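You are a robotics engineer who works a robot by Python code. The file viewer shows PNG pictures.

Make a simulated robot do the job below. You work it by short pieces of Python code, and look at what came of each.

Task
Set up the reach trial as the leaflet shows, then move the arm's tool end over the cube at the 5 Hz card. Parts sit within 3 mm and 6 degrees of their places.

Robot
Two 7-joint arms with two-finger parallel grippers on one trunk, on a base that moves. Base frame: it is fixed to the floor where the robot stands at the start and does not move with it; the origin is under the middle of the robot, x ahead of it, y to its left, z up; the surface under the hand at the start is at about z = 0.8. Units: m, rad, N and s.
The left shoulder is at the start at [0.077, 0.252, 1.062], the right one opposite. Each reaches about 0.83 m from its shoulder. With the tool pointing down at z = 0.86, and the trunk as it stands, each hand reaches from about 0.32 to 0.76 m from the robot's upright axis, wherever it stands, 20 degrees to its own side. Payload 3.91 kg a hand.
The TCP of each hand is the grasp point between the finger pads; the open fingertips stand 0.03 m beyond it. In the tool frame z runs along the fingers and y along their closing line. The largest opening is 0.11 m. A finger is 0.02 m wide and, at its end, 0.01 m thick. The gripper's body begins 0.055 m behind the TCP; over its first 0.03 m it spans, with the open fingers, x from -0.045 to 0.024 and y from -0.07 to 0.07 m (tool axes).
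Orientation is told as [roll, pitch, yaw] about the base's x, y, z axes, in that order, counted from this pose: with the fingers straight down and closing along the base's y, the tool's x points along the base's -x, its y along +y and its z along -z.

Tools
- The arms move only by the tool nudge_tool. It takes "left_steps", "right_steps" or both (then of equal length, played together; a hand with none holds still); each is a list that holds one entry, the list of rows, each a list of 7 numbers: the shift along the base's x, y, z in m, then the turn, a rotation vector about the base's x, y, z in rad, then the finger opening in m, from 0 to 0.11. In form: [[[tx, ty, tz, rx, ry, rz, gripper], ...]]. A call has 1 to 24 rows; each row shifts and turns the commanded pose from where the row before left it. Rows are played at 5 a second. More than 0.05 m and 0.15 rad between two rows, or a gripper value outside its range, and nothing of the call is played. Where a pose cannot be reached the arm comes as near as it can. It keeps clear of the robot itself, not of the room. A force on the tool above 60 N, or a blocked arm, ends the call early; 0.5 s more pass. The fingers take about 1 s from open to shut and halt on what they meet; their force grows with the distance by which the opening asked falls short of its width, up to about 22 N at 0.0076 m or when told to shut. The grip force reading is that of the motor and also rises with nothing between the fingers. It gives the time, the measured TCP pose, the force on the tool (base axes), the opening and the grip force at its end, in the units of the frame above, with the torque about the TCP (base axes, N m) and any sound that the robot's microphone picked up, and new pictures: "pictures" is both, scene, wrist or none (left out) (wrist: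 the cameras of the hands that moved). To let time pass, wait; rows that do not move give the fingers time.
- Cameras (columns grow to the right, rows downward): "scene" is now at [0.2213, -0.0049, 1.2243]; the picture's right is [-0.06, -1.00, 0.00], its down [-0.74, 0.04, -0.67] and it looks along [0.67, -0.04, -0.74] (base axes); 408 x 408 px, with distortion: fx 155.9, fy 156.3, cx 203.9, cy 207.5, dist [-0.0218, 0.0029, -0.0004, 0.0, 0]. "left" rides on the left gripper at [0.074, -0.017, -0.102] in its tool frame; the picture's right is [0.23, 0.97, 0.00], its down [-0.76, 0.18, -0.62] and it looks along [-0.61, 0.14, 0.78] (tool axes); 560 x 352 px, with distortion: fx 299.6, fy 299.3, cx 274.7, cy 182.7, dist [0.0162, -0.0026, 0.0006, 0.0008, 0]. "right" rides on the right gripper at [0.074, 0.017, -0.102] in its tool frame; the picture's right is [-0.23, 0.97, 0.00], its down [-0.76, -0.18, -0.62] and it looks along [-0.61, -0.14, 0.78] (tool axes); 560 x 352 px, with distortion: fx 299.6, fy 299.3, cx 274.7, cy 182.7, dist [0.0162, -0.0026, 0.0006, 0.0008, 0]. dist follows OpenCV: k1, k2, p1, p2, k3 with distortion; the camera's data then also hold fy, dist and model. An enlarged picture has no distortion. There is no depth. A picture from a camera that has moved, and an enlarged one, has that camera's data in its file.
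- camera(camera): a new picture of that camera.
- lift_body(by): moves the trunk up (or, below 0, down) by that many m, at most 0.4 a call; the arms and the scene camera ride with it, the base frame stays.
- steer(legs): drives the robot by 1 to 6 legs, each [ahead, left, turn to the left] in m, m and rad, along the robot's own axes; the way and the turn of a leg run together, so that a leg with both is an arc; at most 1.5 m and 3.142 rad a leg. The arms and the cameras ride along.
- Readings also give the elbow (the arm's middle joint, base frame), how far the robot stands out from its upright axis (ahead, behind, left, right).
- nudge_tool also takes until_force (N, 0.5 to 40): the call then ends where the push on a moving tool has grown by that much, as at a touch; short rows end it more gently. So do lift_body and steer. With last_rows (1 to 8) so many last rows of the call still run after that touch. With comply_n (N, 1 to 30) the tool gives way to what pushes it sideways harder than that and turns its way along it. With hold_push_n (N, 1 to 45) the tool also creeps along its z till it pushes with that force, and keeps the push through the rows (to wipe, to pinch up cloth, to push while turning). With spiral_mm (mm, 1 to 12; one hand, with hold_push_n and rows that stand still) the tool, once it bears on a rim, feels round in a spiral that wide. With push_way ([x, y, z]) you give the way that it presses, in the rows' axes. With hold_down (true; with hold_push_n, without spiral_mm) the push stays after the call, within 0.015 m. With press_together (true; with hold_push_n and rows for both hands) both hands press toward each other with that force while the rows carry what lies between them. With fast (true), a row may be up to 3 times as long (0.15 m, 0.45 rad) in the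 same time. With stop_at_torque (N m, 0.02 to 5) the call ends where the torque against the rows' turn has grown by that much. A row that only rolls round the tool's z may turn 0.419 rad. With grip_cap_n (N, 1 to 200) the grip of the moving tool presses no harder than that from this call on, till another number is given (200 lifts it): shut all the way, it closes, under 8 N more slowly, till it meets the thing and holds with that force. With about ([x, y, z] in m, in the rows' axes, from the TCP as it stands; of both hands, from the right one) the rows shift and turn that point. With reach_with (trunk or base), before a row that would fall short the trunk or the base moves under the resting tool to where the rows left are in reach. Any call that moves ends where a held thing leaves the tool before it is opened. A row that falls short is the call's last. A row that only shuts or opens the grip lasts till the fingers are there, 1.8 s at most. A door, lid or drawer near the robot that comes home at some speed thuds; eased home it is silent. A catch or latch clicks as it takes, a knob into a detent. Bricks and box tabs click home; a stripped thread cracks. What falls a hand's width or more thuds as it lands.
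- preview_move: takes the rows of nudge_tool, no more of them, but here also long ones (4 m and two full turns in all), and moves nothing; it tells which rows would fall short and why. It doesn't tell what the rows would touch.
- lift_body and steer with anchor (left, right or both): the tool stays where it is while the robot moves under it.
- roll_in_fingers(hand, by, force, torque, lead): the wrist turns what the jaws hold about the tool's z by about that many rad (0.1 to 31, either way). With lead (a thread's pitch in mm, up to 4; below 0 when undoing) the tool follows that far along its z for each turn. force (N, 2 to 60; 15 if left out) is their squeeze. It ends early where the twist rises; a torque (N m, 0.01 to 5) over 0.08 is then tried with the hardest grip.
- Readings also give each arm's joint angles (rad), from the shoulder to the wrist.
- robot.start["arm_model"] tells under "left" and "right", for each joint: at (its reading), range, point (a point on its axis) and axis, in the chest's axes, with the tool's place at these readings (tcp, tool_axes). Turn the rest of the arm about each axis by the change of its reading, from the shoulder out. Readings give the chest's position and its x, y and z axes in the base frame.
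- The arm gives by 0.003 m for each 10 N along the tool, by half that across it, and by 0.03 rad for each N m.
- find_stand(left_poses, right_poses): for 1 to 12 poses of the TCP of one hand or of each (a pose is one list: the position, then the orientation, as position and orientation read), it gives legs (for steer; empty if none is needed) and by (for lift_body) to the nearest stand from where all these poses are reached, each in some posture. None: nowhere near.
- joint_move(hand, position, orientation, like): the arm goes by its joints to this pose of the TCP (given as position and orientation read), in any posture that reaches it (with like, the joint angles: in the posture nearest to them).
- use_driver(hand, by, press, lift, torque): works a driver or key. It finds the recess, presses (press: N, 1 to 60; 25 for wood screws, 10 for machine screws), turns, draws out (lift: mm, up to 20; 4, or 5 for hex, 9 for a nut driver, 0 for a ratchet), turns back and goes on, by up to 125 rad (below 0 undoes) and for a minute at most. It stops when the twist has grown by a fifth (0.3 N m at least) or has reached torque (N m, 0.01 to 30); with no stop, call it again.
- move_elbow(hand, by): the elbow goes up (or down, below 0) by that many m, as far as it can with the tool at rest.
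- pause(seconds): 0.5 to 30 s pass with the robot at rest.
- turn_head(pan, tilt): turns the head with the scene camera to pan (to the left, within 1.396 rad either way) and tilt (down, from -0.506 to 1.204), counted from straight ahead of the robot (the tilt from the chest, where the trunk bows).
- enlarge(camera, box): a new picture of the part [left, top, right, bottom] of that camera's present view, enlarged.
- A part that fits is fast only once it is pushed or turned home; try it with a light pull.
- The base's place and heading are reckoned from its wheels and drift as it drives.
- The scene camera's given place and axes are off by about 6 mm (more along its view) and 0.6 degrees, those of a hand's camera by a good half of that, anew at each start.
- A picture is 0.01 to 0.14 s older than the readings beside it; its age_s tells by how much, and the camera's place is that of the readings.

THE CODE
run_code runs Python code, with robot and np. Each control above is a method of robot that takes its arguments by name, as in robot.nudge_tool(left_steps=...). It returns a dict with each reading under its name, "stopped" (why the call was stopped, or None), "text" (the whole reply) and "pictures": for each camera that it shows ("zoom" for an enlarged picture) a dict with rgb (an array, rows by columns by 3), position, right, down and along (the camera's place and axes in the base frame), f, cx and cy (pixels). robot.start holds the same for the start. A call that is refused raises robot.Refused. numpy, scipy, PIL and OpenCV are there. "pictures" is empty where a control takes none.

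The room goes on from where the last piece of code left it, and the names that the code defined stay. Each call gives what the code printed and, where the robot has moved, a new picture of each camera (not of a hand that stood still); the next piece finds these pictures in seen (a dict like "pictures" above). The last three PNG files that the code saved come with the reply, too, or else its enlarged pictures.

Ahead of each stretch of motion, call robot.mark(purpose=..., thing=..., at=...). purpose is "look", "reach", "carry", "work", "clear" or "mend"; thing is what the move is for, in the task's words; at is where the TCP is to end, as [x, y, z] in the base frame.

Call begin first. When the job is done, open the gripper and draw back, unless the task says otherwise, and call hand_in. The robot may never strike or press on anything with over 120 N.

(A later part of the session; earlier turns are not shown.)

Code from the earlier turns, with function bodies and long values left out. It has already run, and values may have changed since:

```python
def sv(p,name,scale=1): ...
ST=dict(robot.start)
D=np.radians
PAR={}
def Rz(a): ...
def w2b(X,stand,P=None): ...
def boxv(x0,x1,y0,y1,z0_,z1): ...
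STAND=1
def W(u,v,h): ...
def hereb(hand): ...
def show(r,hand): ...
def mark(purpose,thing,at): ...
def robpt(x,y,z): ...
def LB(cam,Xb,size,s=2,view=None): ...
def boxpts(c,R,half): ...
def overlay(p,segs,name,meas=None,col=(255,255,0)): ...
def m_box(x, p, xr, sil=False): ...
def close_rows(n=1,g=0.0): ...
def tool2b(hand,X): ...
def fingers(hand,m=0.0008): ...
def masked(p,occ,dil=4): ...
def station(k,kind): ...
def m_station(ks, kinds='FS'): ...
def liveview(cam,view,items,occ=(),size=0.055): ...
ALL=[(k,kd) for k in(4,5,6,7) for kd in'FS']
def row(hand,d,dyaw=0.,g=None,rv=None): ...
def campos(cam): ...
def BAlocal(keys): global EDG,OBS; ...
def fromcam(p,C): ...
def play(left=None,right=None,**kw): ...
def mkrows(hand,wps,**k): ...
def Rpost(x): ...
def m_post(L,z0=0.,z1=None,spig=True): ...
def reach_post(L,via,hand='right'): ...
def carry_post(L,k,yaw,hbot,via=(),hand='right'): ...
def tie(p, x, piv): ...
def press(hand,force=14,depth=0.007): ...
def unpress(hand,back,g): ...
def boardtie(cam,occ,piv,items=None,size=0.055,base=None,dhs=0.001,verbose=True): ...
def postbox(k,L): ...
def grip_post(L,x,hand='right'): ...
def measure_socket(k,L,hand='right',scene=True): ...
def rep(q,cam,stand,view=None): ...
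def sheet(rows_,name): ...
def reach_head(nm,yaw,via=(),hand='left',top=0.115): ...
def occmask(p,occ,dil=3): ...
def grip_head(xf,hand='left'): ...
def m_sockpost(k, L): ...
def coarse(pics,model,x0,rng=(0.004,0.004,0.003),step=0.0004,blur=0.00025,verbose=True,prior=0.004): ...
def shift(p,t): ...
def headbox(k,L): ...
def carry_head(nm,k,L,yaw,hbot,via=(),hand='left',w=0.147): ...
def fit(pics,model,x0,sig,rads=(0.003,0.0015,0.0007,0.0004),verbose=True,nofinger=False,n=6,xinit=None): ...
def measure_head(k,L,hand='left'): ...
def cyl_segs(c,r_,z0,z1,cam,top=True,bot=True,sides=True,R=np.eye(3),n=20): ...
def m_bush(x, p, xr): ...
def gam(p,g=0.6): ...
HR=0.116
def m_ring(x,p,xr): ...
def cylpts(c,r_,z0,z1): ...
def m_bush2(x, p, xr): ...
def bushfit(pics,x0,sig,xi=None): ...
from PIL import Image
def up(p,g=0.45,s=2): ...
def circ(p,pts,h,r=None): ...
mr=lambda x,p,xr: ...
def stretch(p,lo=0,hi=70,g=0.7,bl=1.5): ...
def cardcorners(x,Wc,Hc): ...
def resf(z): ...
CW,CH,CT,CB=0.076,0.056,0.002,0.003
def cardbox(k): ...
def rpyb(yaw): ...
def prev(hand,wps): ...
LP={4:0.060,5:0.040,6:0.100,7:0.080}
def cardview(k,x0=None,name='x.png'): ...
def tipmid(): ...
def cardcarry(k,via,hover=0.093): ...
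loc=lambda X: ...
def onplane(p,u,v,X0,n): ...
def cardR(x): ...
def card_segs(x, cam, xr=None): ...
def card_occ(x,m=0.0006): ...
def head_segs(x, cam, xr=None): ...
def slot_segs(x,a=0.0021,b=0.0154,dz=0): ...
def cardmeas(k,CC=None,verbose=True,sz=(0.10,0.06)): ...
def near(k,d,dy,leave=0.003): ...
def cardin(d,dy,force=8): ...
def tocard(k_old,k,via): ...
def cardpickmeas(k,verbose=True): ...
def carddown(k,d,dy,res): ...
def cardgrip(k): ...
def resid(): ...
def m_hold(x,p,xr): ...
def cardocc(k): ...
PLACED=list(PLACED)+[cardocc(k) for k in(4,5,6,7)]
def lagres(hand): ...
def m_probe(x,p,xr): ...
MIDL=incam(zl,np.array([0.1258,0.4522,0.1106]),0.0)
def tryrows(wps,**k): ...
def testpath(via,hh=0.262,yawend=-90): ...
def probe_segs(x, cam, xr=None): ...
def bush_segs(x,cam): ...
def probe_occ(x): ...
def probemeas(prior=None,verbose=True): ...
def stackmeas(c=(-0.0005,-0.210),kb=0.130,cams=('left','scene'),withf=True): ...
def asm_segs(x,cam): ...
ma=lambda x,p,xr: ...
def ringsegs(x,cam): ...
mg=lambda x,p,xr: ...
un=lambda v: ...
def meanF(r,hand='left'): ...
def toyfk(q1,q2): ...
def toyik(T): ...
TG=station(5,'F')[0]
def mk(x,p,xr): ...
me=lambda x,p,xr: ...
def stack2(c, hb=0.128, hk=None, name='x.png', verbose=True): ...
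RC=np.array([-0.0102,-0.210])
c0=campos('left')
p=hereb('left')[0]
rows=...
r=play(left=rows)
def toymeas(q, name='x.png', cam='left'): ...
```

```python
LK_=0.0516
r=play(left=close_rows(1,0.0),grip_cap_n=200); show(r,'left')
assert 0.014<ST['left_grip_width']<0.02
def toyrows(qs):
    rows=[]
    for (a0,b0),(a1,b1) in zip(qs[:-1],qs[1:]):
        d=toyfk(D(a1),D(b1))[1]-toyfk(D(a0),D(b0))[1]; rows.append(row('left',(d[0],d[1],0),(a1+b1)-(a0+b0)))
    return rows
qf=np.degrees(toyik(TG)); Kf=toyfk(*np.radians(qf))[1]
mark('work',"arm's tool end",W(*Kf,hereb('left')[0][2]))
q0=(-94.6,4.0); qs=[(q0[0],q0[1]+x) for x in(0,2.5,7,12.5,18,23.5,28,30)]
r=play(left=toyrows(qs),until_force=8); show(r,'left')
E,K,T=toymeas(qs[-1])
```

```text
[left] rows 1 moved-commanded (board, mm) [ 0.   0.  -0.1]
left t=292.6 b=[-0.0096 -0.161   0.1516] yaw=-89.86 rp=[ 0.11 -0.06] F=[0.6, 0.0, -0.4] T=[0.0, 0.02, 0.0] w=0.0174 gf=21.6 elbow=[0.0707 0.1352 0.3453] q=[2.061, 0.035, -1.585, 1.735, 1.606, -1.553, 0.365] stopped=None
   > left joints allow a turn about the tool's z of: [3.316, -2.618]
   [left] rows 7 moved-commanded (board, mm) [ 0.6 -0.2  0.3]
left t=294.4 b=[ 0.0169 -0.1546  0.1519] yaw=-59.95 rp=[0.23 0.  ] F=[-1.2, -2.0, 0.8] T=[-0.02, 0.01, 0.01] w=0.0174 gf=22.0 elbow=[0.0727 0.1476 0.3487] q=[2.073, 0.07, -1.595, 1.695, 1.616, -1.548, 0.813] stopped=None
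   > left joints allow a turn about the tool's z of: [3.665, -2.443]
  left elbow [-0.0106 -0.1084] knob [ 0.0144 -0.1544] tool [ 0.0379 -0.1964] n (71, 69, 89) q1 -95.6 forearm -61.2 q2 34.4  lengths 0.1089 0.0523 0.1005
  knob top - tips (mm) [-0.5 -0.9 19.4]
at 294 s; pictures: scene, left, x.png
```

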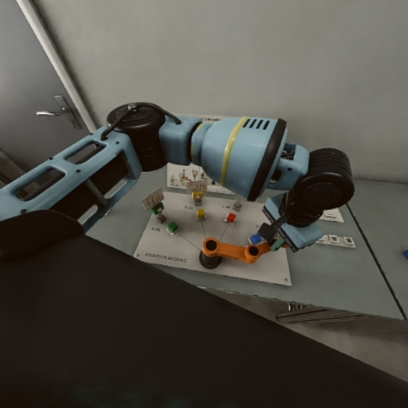

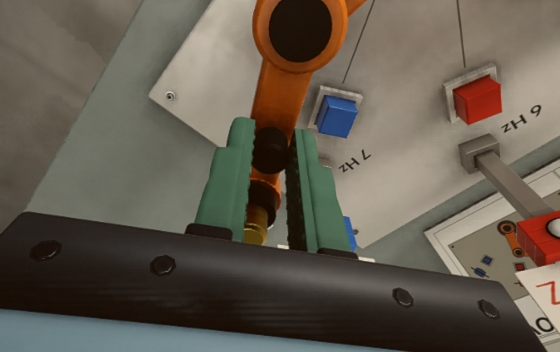

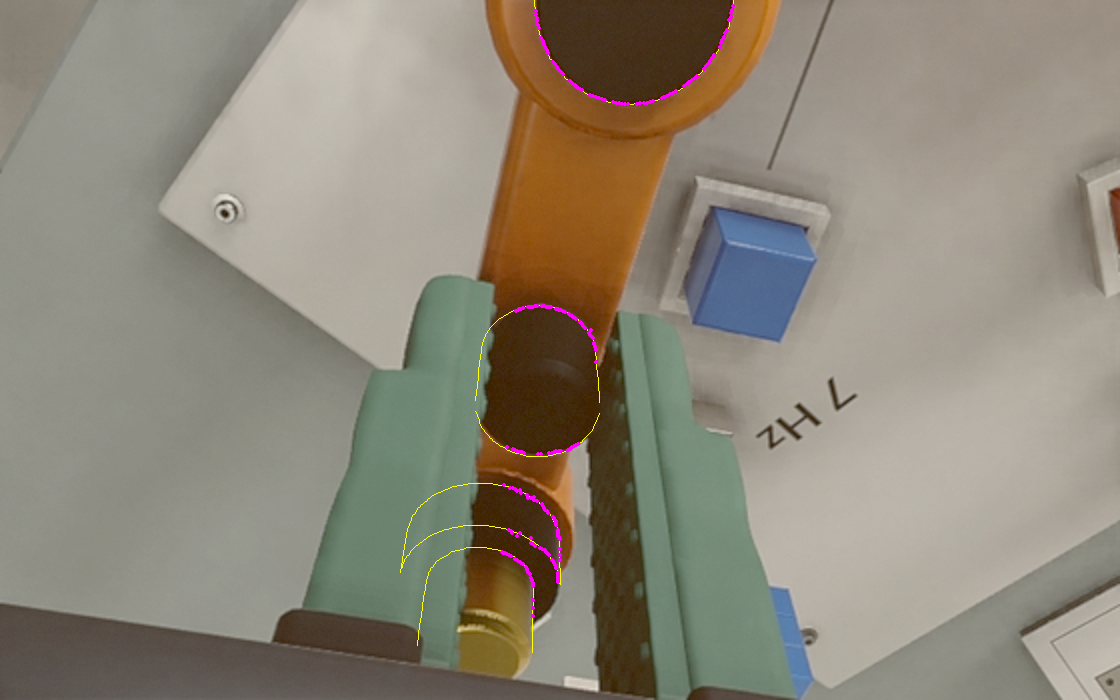

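```python
qa=np.array([-94.8,34.2]); s=np.linspace(0,1,400)
sm=lambda x:np.clip(x,0,1)**2*(3-2*np.clip(x,0,1))
# elbow first, shoulder blending in
q2s=qa[1]+(qf[1]-qa[1])*np.sin(np.clip(s/0.42,0,1)*np.pi/2)
u_=np.clip((s-0.18)/0.82,0,1); ramp=np.where(u_<0.3,u_**2/0.6,u_-0.15)/0.85
q1s=qa[0]+(qf[0]-qa[0])*ramp
yaw=q1s+q2s; n=22; k=np.arange(n); prof=np.minimum(1,np.minimum((k+1)/2.5,(n-k)/4.)); cum=np.r_[0,np.cumsum(prof)]/prof.sum()
idx=np.interp(yaw[0]+cum*(yaw[-1]-yaw[0]),yaw,s); qs=list(zip(np.interp(idx,s,q1s),np.interp(idx,s,q2s)))
def boxdist(P,k):
    c,a=station(k,'S'); l=(P-c)@Rz(a)[:2,:2]; return np.linalg.norm(np.maximum(np.abs(l)-[0.016,0.020],0))
print('min ring clearance to heads mm',[round(min(boxdist(toyfk(D(a),D(b))[2],k)-0.018 for a,b in zip(q1s,q2s))*1e3,1) for k in(7,6,5)])
rows=toyrows(qs); print('max turn',max(abs(q[5]) for q in rows),'max step',max(np.linalg.norm(q[:3]) for q in rows))
print('end TCP',hereb('left')[0][:2]+toyfk(*np.radians(qs[-1]))[1]-toyfk(*np.radians(qs[0]))[1],'wanted',Kf)
r=play(left=rows); show(r,'left')
E,K,T=toymeas(qs[-1])
sv(gam(LB('scene',(*TG,0.06),0.08,2),0.7),'y.png')
```

```text
min ring clearance to heads mm [np.float64(17.8), np.float64(31.1), np.float64(31.1)]
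max turn 0.10498932207911611 max step 0.01419141084567808
end TCP [0.1349 0.0171] wanted [0.1341 0.0171]
   [left] rows 22 moved-commanded (board, mm) [-1.2 -0.2  0.2]
left t=299.1 b=[0.1337 0.0169 0.1521] yaw=58.60 rp=[-0.06  0.06] F=[-0.3, -1.5, 0.4] T=[0.04, -0.01, 0.11] w=0.0174 gf=22.4 elbow=[0.0749 0.322  0.3538] q=[2.105, 0.588, -1.648, 1.827, 1.63, -1.522, 2.491] stopped=None
   > left joints allow a turn about the tool's z of: [5.411, -0.524]
   > heard: click, click
  left elbow [ 0.1063 -0.0276] knob [0.134  0.0173] tool [0.1594 0.059 ] n (74, 68, 112) q1 -14.5 forearm 58.5 q2 73.0  lengths 0.1099 0.0527 0.1015
  knob top - tips (mm) [ 0.8  0.4 18.3]
at 299 s; pictures: scene, left, x.png, y.png
```

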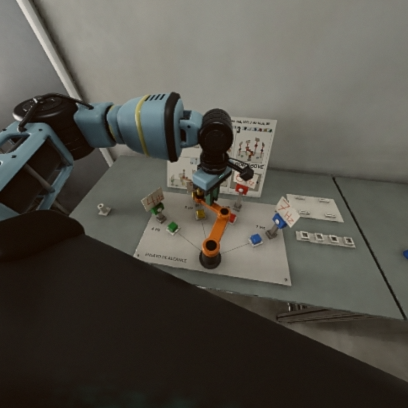

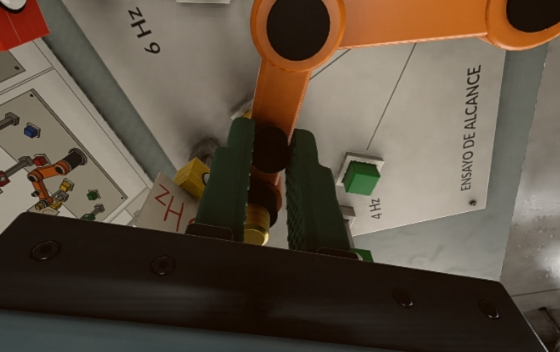

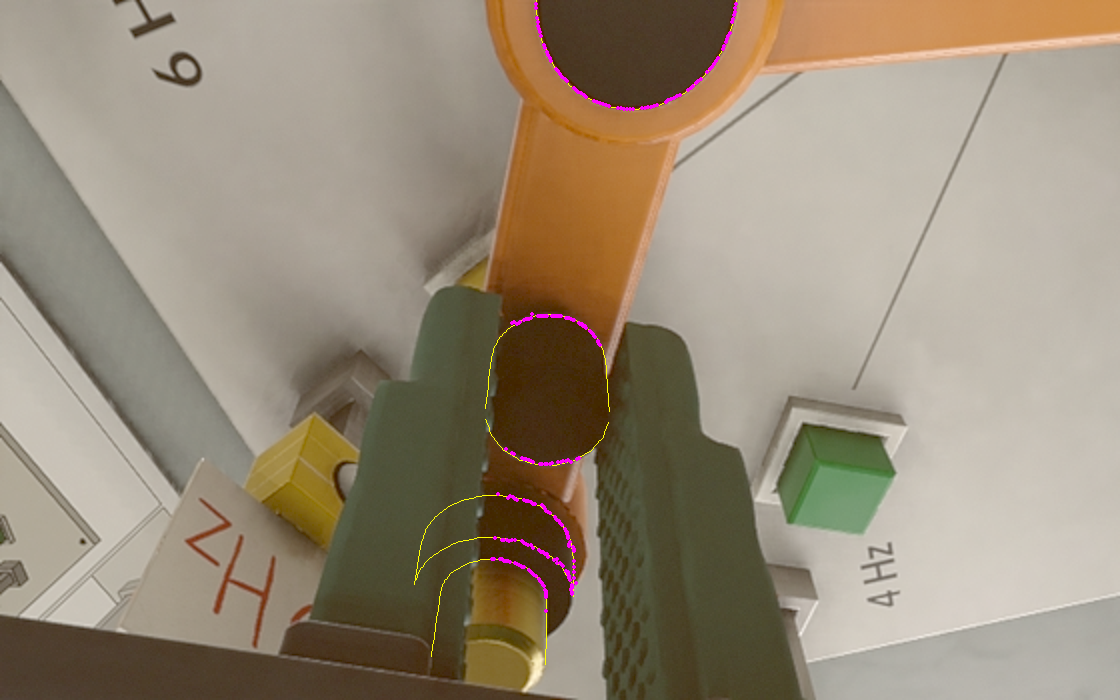

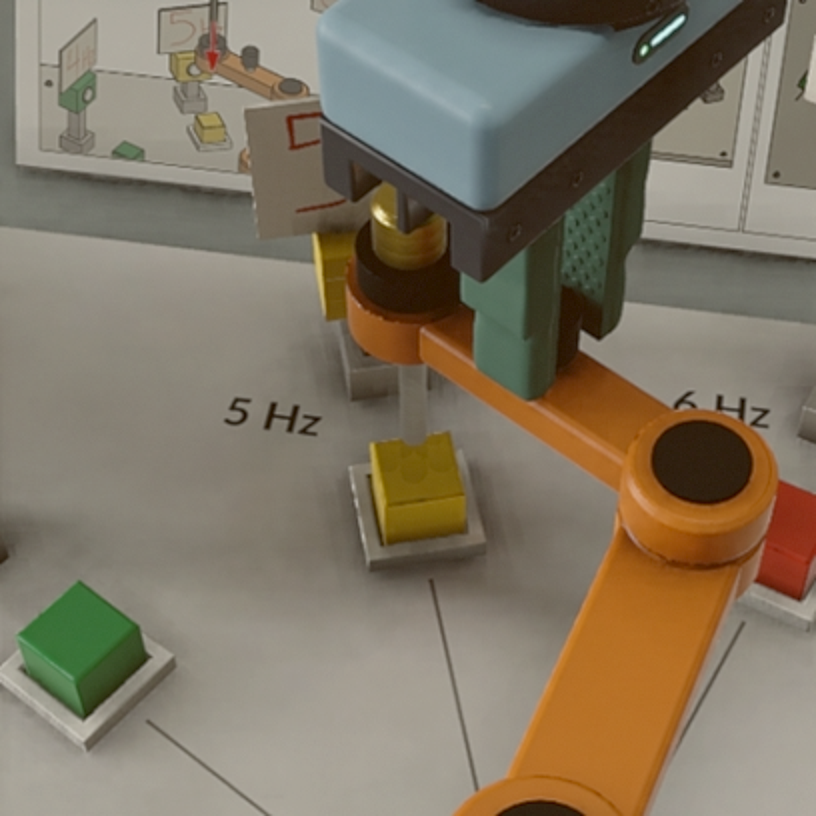

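```python
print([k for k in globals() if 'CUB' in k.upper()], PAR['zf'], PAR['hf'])
def overcube(name='x.png',fo=None):
    p=gam(LB('scene',(*TG,0.07),0.07,2),0.7); c,a=station(5,'F')
    fo=fingers('left')+[tool2b('left',boxv(-.03,.026,-.07,.07,-.12,-.053))] if fo is None else fo
    mf=lambda x,p,xr:m_station([5],'F')(np.r_[x[:3],0],p,np.r_[xr[:3],0])
    rod=cylpts(np.r_[TG,0.1],0.0055,-0.06,0)
    pc=masked(p,fo+[rod]); x0=[*c,0.0,a,0.025,0.025,0.025]
    xc=coarse([pc],m_box,x0,rng=(0.004,0.004,0),verbose=False)
    def mcube(x,p,xr): return [(A,B) for A,B in m_box(x,p,xr) if max(A[2],B[2])>0.015]
    xc=fit([pc],mcube,xc,[.004,.004,1e-5,.05,.001,.001,1e-5],rads=(0.0015,0.001,0.0006)); m=list(fit.meas[0])
    mt=lambda x,p,xr:cyl_segs(x[:3],0.0178,-0.016,0,p['position'],n=28,top=False,bot=False)+cyl_segs(x[:3],0.0178,0,0,p['position'],n=28,top=False,sides=False)+asm_segs(np.array(x[:3])+[0,0,0.012],p['position'])+cyl_segs(x[:3],0.004,-0.0745,-0.045,p['position'],top=False,n=12)
    pt=masked(p,fo); xt=coarse([pt],mt,[*TG,HR],rng=(0.006,0.006,0),verbose=False); xt=fit([pt],mt,xt,[.004,.004,1e-5],rads=(0.001,0.0006)); m+=list(fit.meas[0])
    print('tool - cube (mm)',np.round((xt[:2]-xc[:2])*1e3,2))
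    overlay(p,mcube(xc,p,xc)+mt(xt,p,xt)+[(np.r_[xt[:2],0.0415],np.r_[xt[:2],xc[2]+xc[6]])],name,m)
    return xt[:2]-xc[:2]
e=overcube()
```

```text
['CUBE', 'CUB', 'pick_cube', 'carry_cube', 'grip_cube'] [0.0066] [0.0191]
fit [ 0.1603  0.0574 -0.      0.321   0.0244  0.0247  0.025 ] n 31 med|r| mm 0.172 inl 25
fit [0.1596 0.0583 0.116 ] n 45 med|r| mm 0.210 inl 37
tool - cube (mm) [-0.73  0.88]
at 299 s; pictures: x.png
```

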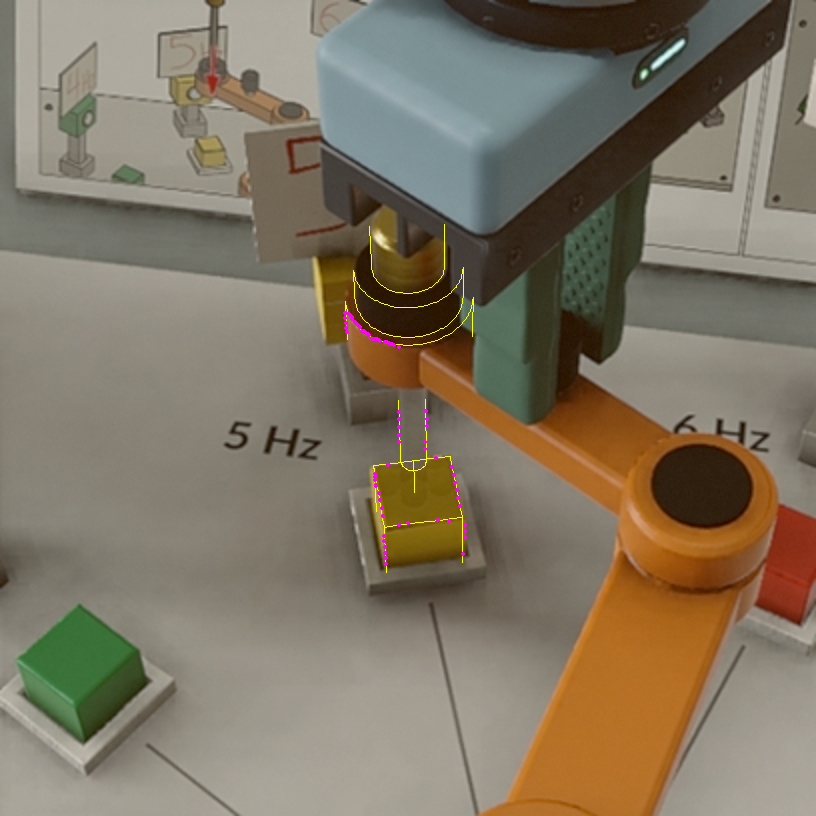

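```python
park=robpt(0.38,0.43,1.10); print(w2b(park,STAND))
mark('clear',"arm's knob",park)
r=play(left=close_rows(1,0.04)); show(r,'left')
E,K,T=toymeas(qs[-1],'y.png'); e=overcube()
```

```text
[0.1067 0.3289 0.286 ]
   [left] rows 1 moved-commanded (board, mm) [-0.9  1.2 -0.2]
left t=299.9 b=[0.1328 0.0181 0.1519] yaw=58.60 rp=[-0.06  0.06] F=[-0.3, -0.1, -0.5] T=[0.01, -0.02, 0.03] w=0.0397 gf=0.0 elbow=[0.0712 0.3213 0.3557] q=[2.105, 0.592, -1.648, 1.829, 1.63, -1.522, 2.491] stopped=None
   > left joints allow a turn about the tool's z of: [5.411, -0.524]
  left elbow [ 0.1062 -0.0287] knob [0.1337 0.0155] tool [0.1588 0.0565] n (69, 125, 215) q1 -15.1 forearm 58.3 q2 73.4  lengths 0.1100 0.0521 0.1002
  knob top - tips (mm) [ 0.8 -1.6 20.1]
fit [ 0.1605  0.0574 -0.      0.3275  0.0245  0.0248  0.025 ] n 29 med|r| mm 0.162 inl 21
fit [0.1595 0.0587 0.116 ] n 30 med|r| mm 0.176 inl 21
tool - cube (mm) [-1.01  1.25]
at 300 s; pictures: scene, left, y.png, x.png
```

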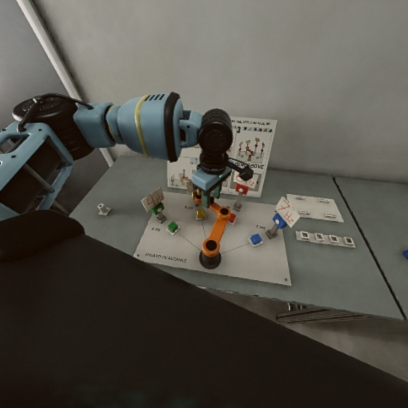

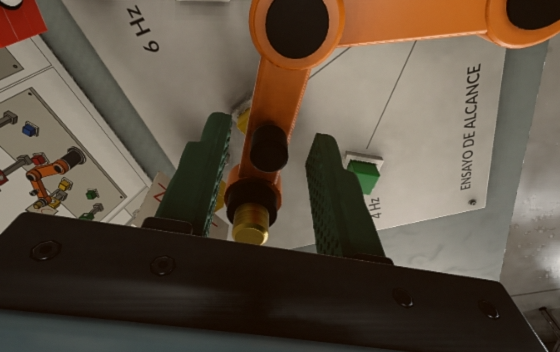

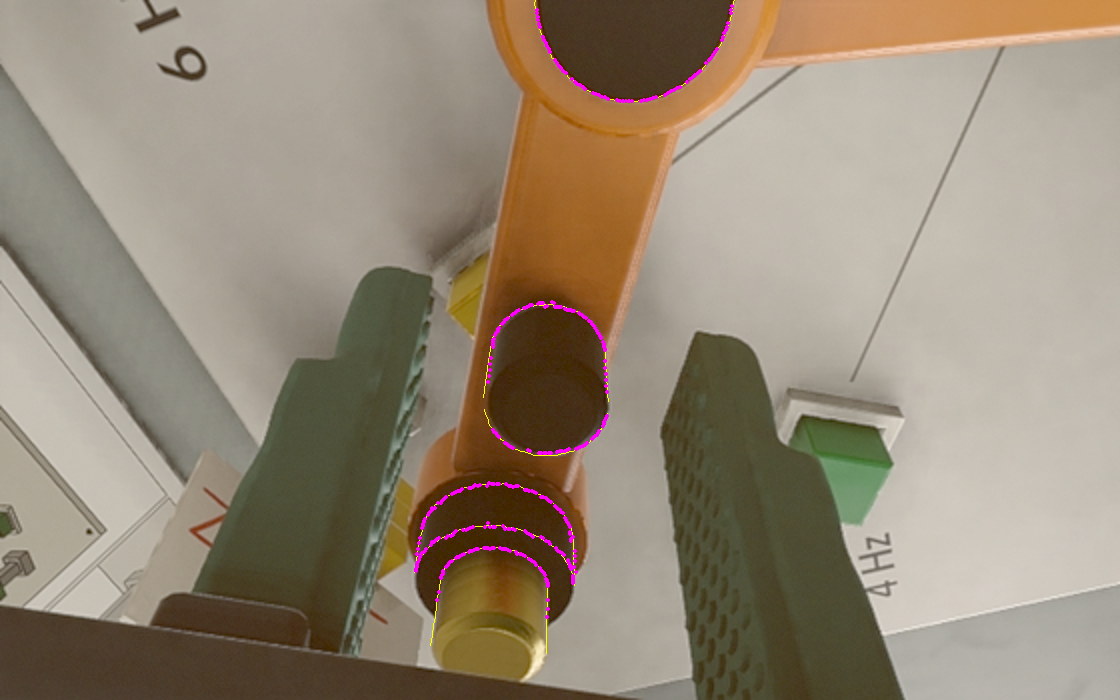

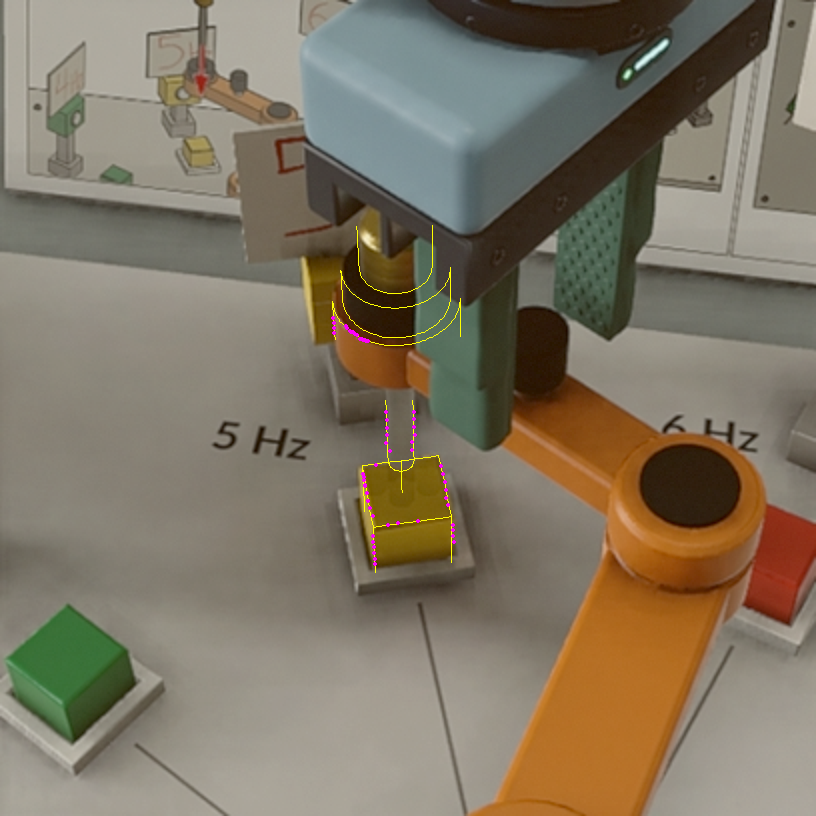

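```python
p=hereb('left')[0]
rows=mkrows('left',[(W(p[0],p[1],0.225),None),(W(0.12,0.10,0.25),None),(park,None)],blend=0.035); print(len(rows))
r=play(left=rows); show(r,'left')
ims=[]
for k in(4,5,6,7):
    c,a=station(k,'S'); f,_=station(k,'F'); z=LB('scene',np.r_[(c*2+f)/3,0.07],0.115,2); ims.append(Image.fromarray(gam(z,0.75)['rgb']))
sheet([ims[:2],ims[2:]],'x.png')
```

```text
11
   [left] rows 11 moved-commanded (board, mm) [ 0.2  1.  -0.4]
left t=302.6 b=[0.1052 0.3307 0.2855] yaw=58.60 rp=[-0.11  0.11] F=[-0.5, -0.1, 0.2] T=[0.0, -0.01, -0.03] w=0.0397 gf=0.0 elbow=[-0.0964  0.5287  0.3623] q=[2.328, 1.415, -1.449, 2.009, 1.808, -1.93, 1.895] stopped=None
   > left joints allow a turn about the tool's z of: [4.887, -1.047]
at 303 s; pictures: scene, left, x.png
```

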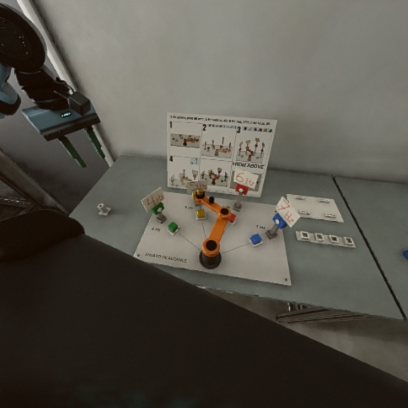

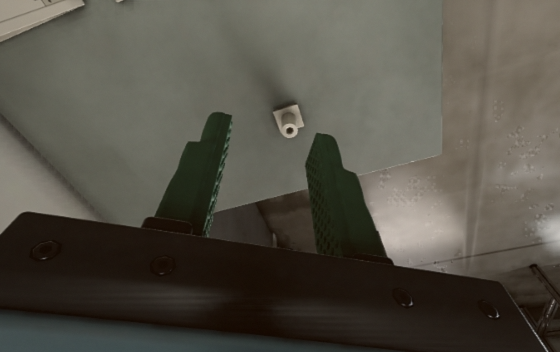

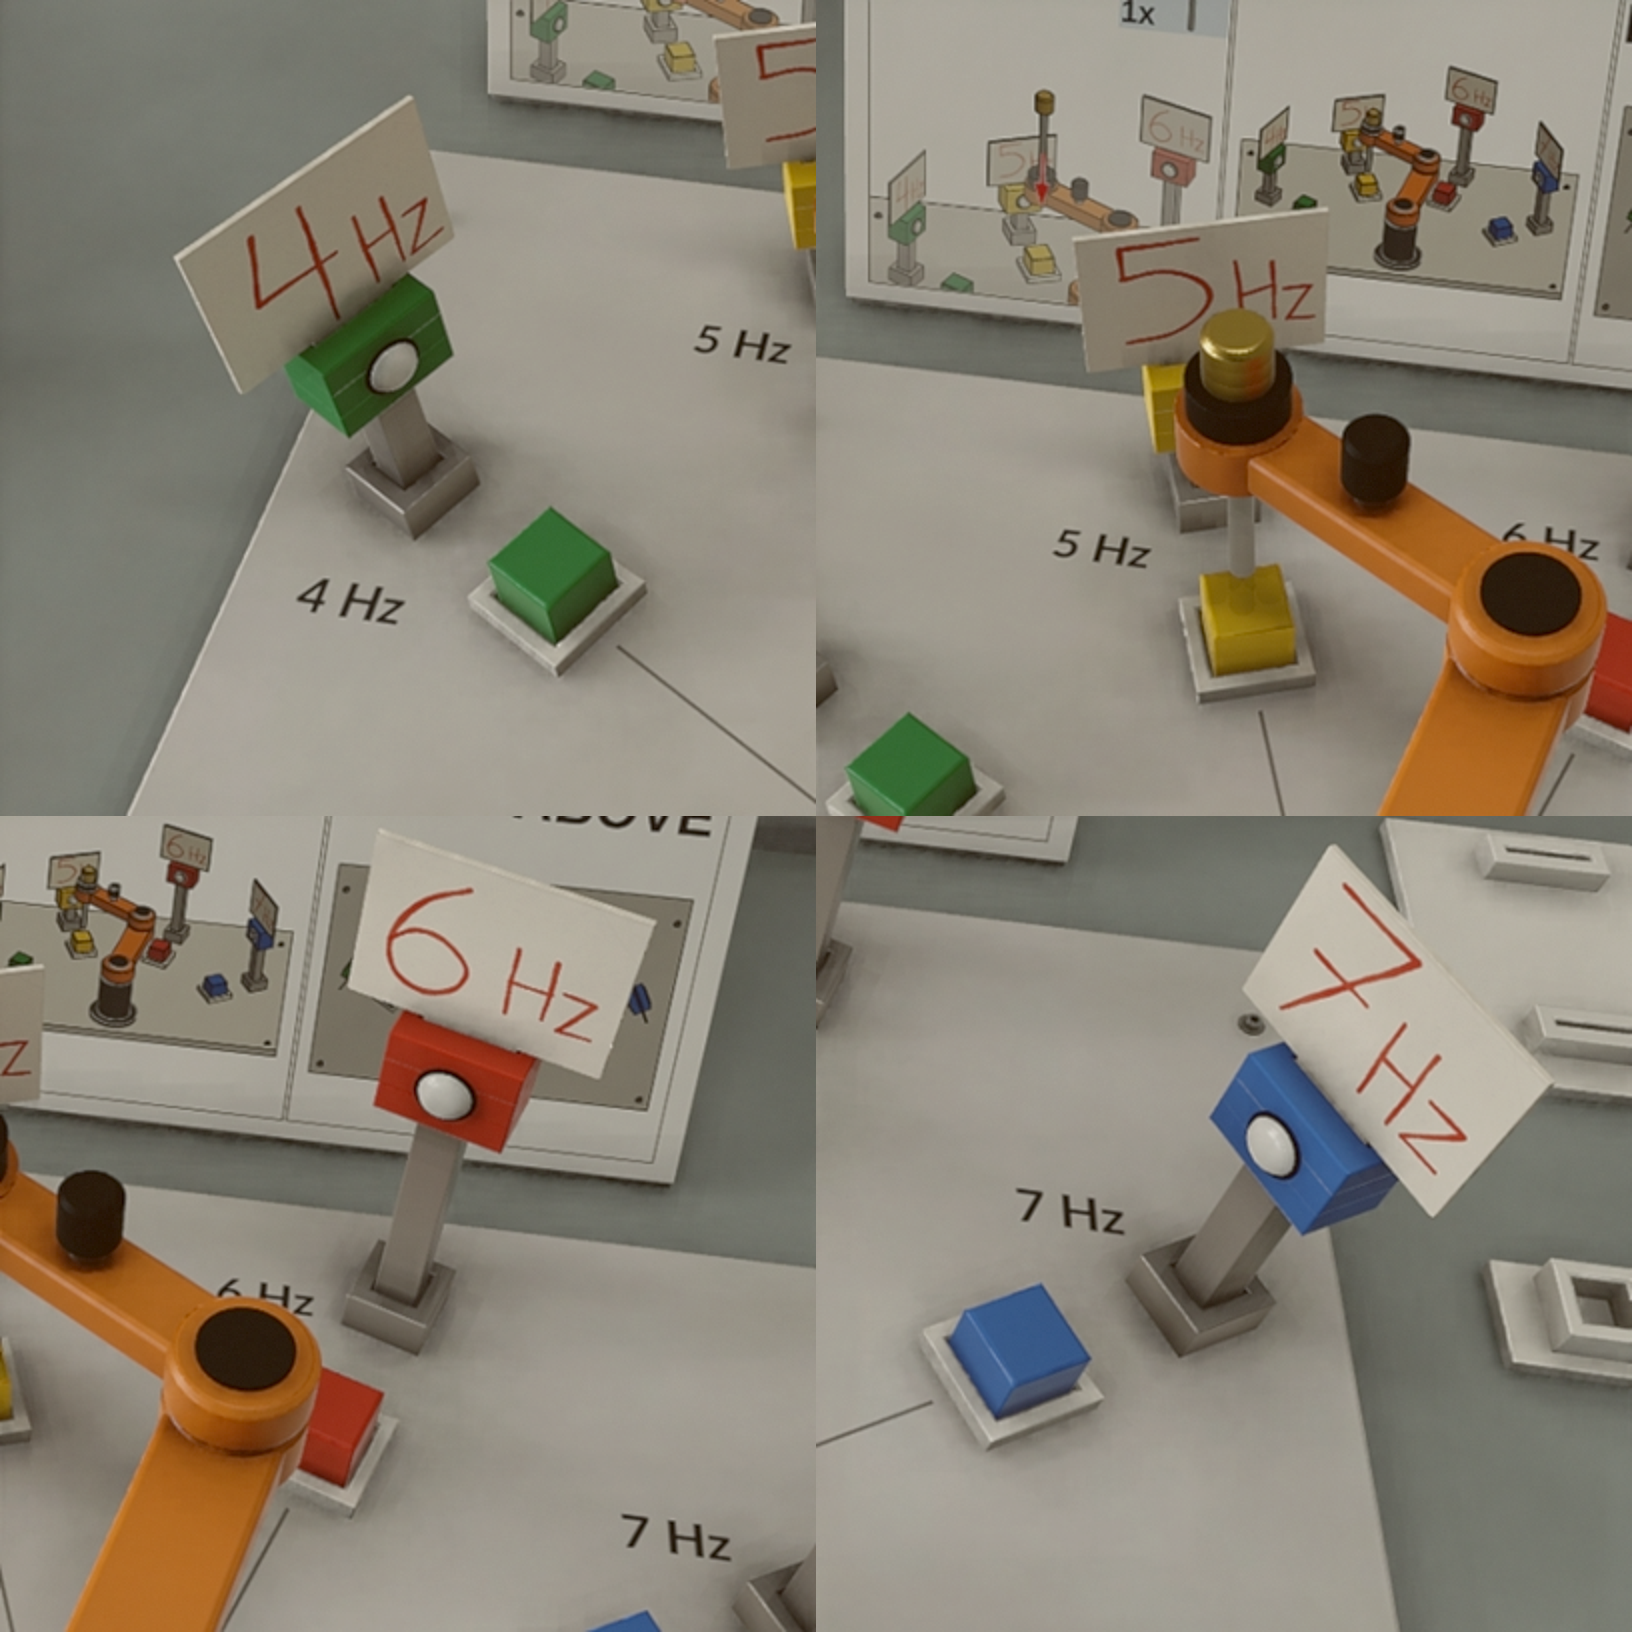

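```python
liveview('scene','S32',ALL,PLACED+[cylpts(np.r_[TG,0.146],0.02,-0.106,0),cylpts([0.1065,-0.0275,0.12],0.022,-0.04,0),boxpts(np.array([0.133,0.015,0.11]),Rz(D(58)),np.array([0.05,0.013,0.012])),boxpts(np.array([0.053,-0.013,0.09]),Rz(D(-14)),np.array([0.055,0.016,0.012]))]); BAlocal(['vS32'])
toyocc=[cylpts(np.r_[TG,0.147],0.0115,-0.02,0),cylpts(np.r_[TG,0.129],0.0195,-0.031,0)]
ims=[]
for k in(4,5,6,7):
    c,a=station(k,'S'); top=LP[k]+0.030; p=masked(gam(LB('scene',np.r_[c,top+0.012],0.06,2,'S32'),0.75),toyocc)
    xc0=np.r_[c,top+0.0007,a,0,0]
    ph=masked(p,toyocc+card_occ(xc0,0.0015)); mh=lambda x,p,xr:head_segs(x,p['position'],xr)
    xh_=coarse([ph],mh,np.r_[c,top,a],rng=(0.004,0.004,0),verbose=False); xh_=fit([ph],mh,xh_,[.004,.004,1e-5,.03],rads=(0.001,0.0006),n=10,verbose=False); m=list(fit.meas[0])
    def full(x): return np.r_[xh_[:2]+Rz(a)[:2,1]*x[0],top+x[1],x[2],x[3],x[4]]
    mc=lambda x,p,xr:card_segs(full(x),p['position'],full(xr))[:6]
    x=fit([p],mc,[0,0.0007,xh_[3],0,0],[.001,.001,.04,.1,.02],rads=(0.004,0.002,0.001,0.0006),n=10,verbose=False); m+=list(fit.meas[0])
    ctr=full(x)[:3]+cardR(full(x))@np.array([0,0,CH/2])
    print(k,'head off (rad,tang) mm',np.round((xh_[:2]-c)@Rz(a)[:2,:2]*1e3,1),'yaw',round(np.degrees(xh_[3]-a),1),'| card lift mm',round(x[1]*1e3,1),'yaw',round(np.degrees(x[2]-a),1),'lean',np.round(np.degrees(x[3:5]),1),'centre off',np.round((ctr[:2]-c)@Rz(a)[:2,:2]*1e3,1))
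    ims.append(overlay(p,mc(x,p,x)+mh(xh_,p,xh_),None,m).resize((700,700)))
sheet([ims[:2],ims[2:]],'y.png')
e=overcube('x.png',fo=[])
```

```text
S32 [4, 2, 4, 0, 2, 3, 0, 3]
vS32 [ 0.44  0.25  0.17  0.95 -0.67  0.62] [0.7  0.54 0.22 0.93 1.12 0.32]
4 head off (rad,tang) mm [ 0.2 -0.4] yaw -0.7 | card lift mm -0.1 yaw -1.8 lean [ 0.5 -0.8] centre off [0.4 0.3]
5 head off (rad,tang) mm [1.5 0.1] yaw 0.8 | card lift mm -0.7 yaw -0.2 lean [-0.9  0.3] centre off [1.  0.1]
6 head off (rad,tang) mm [ 0.6 -0.1] yaw 0.7 | card lift mm -0.3 yaw -0.1 lean [-0.9  0.3] centre off [ 0.2 -0.5]
7 head off (rad,tang) mm [ 0.5 -0.2] yaw -0.3 | card lift mm -0.1 yaw -0.3 lean [1.9 0. ] centre off [1.4 0.1]
fit [ 0.1603  0.0574 -0.      0.3401  0.0247  0.0251  0.025 ] n 34 med|r| mm 0.174 inl 25
fit [0.1595 0.0584 0.116 ] n 314 med|r| mm 0.104 inl 250
tool - cube (mm) [-0.76  1.  ]
at 303 s; pictures: y.png, x.png
```

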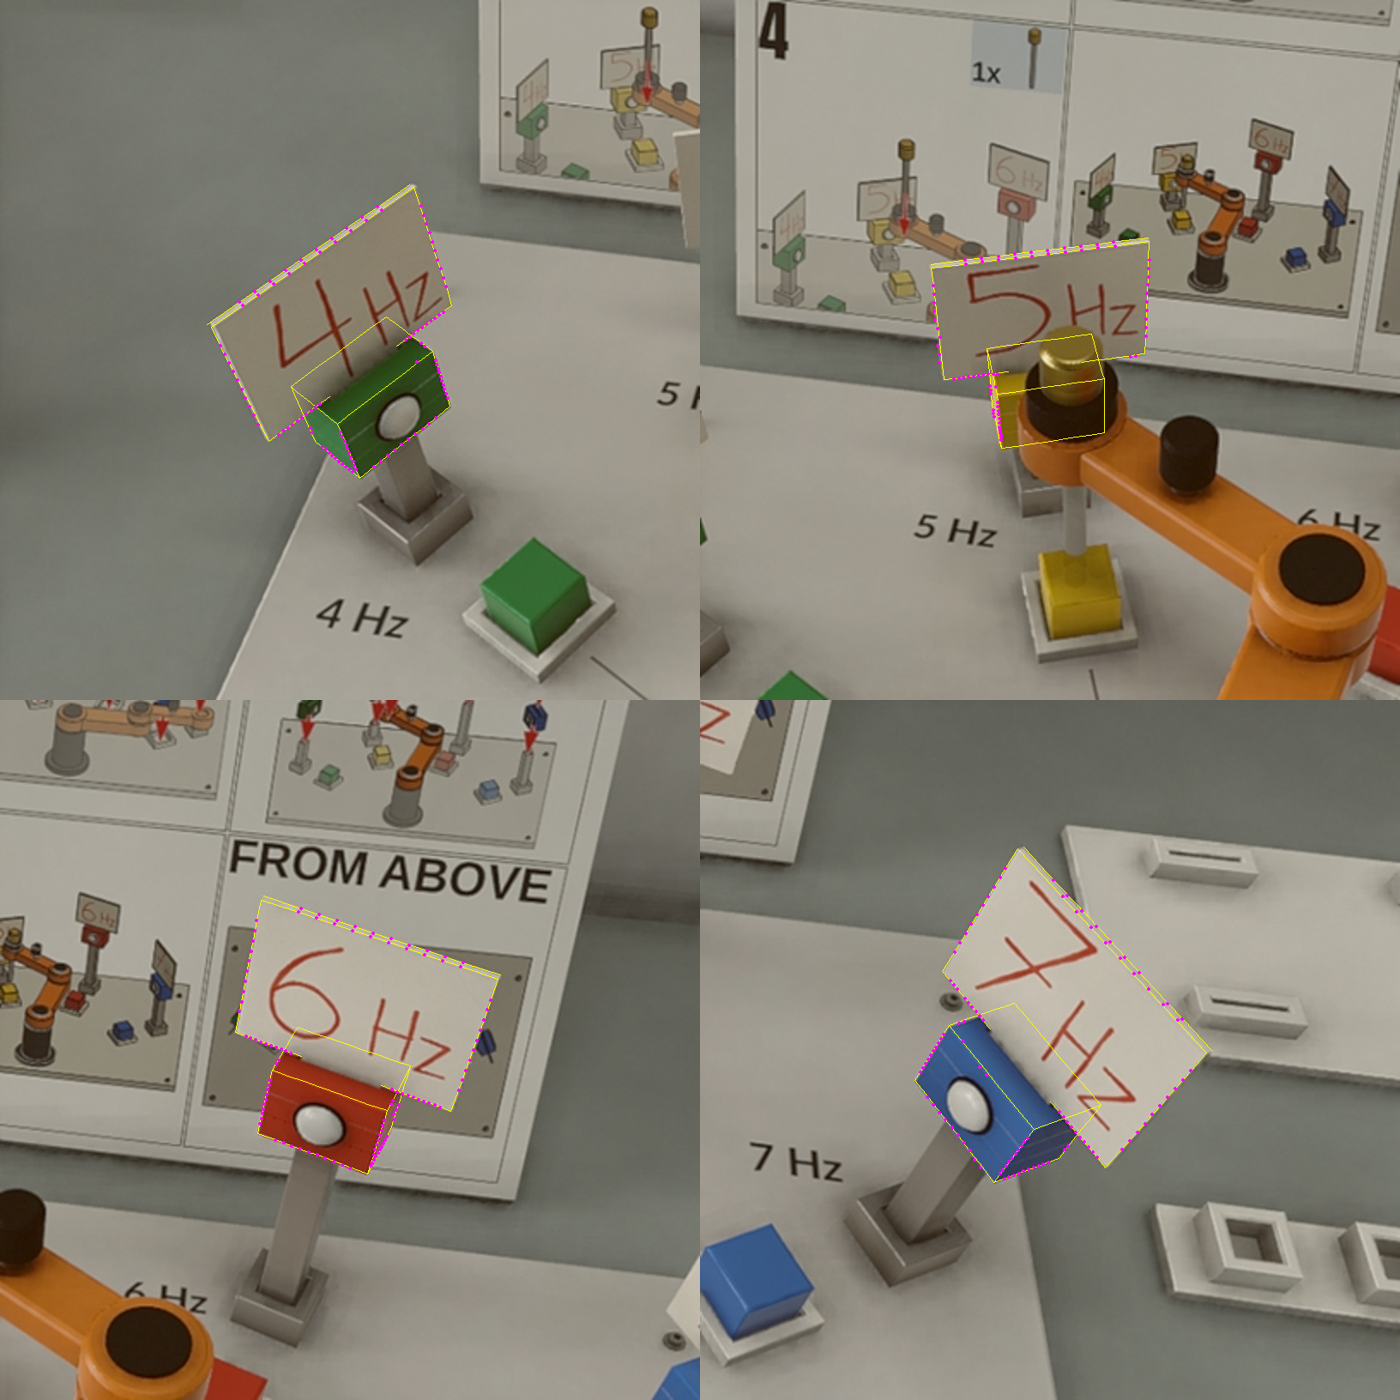

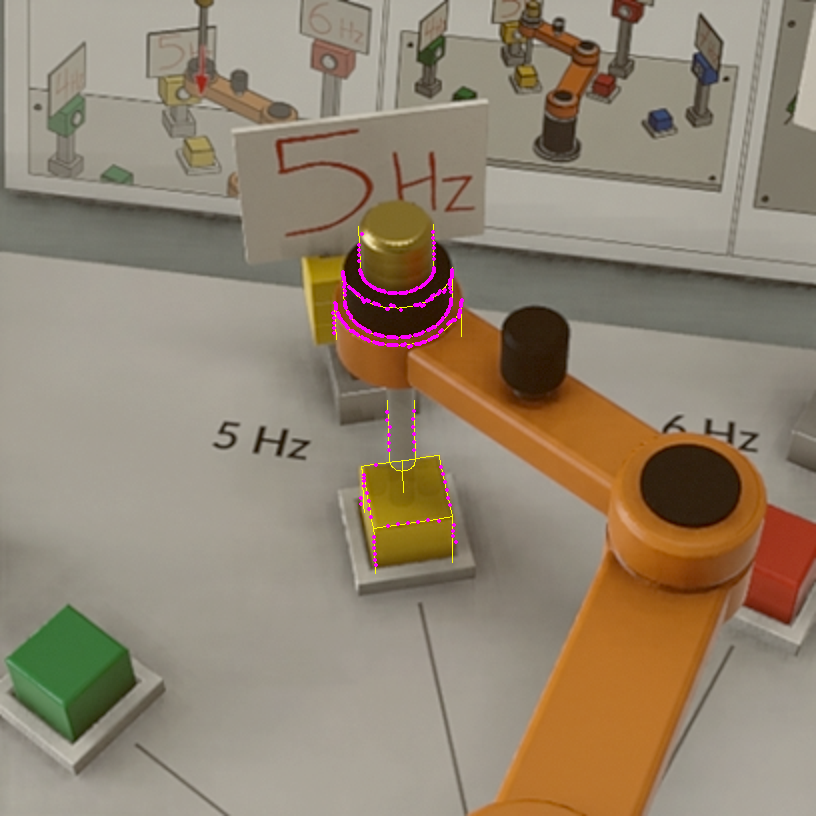

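```python
z1=robot.enlarge(camera='scene',box=[164,108,226,170])['pictures']['zoom']; z2=robot.enlarge(camera='scene',box=[220,112,282,174])['pictures']['zoom']
sheet([[Image.fromarray(gam(z,0.8)['rgb']).resize((900,900),Image.BICUBIC) for z in(z1,z2)]],'x.png')
z3=robot.enlarge(camera='scene',box=[80,100,408,320])['pictures']['zoom']; sv(gam(z3,0.8),'y.png',2.5)
print(ST['left_grip_width'],ST['right_grip_width'],hereb('left'),hereb('right'))
```

```text
0.0397 0.0299 (array([0.1052, 0.3307, 0.2855]), np.float64(58.5951248018772)) (array([-0.0618, -0.5366,  0.3041]), np.float64(-146.00810383933973))
at 303 s; pictures: x.png, y.png
```

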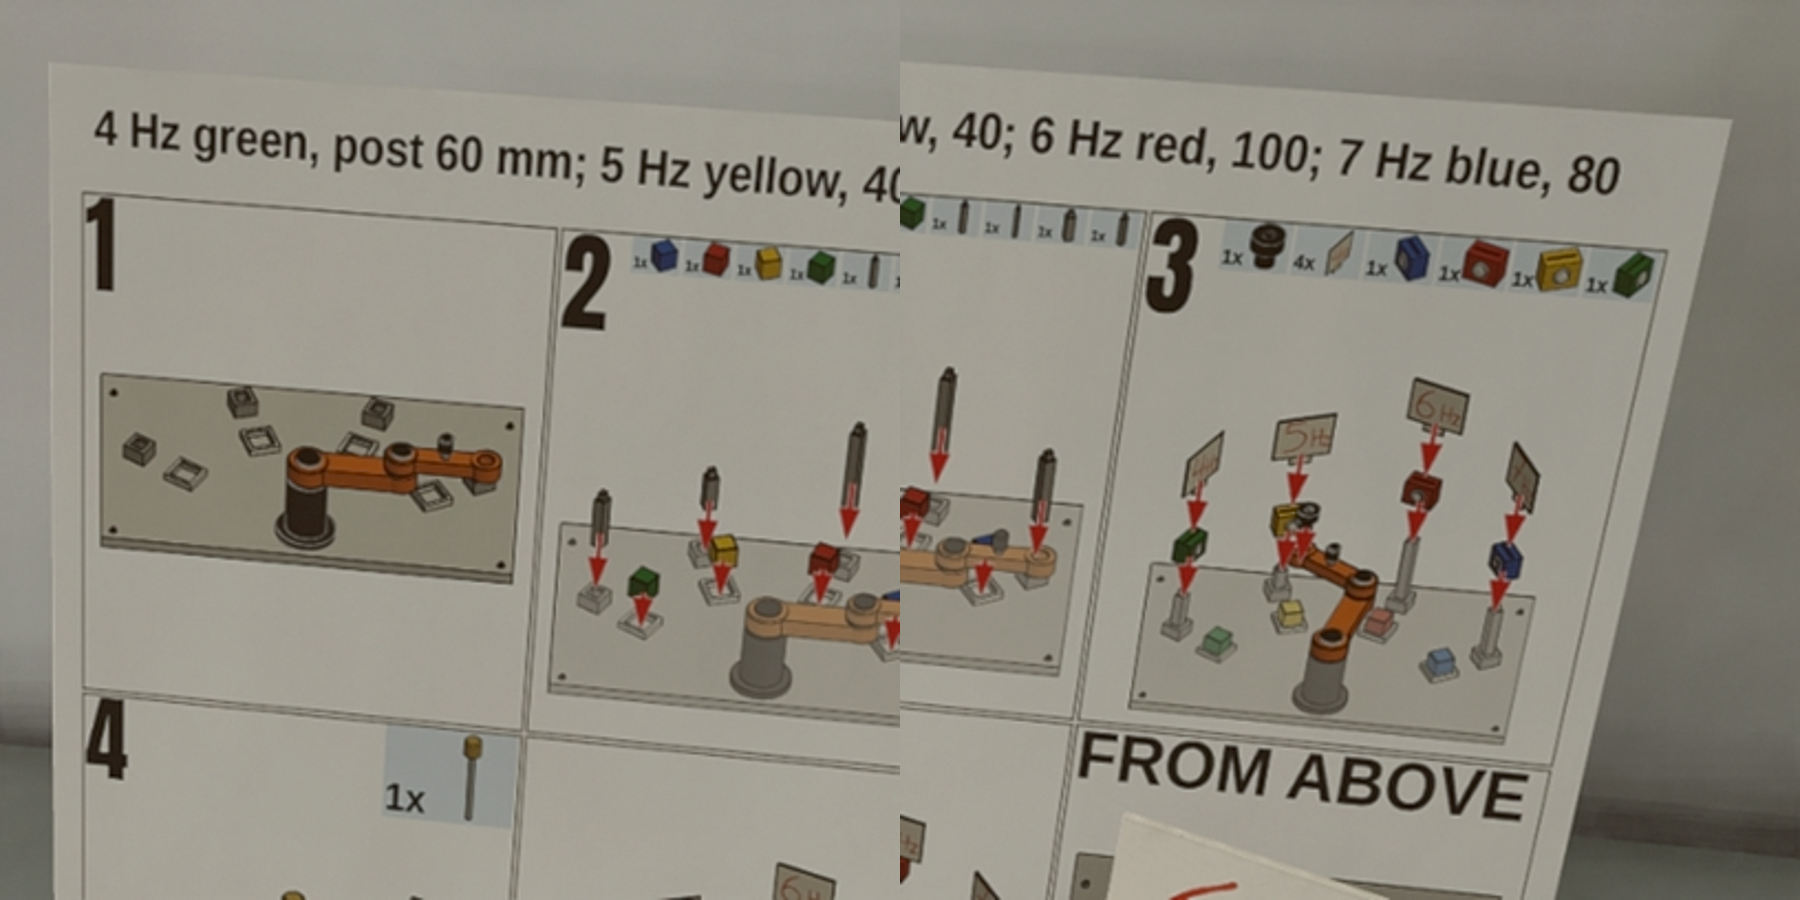

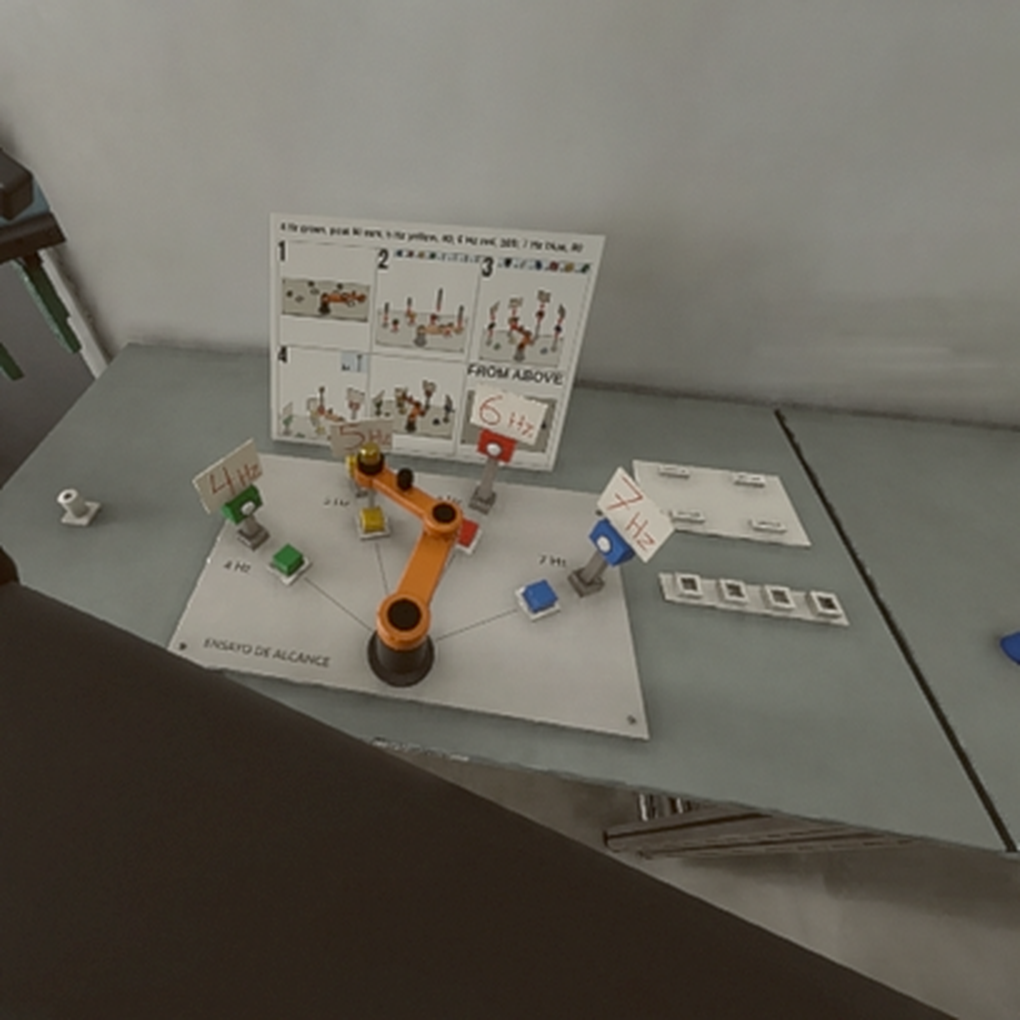

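Request:
hand_in()

```text
Handed in.
```

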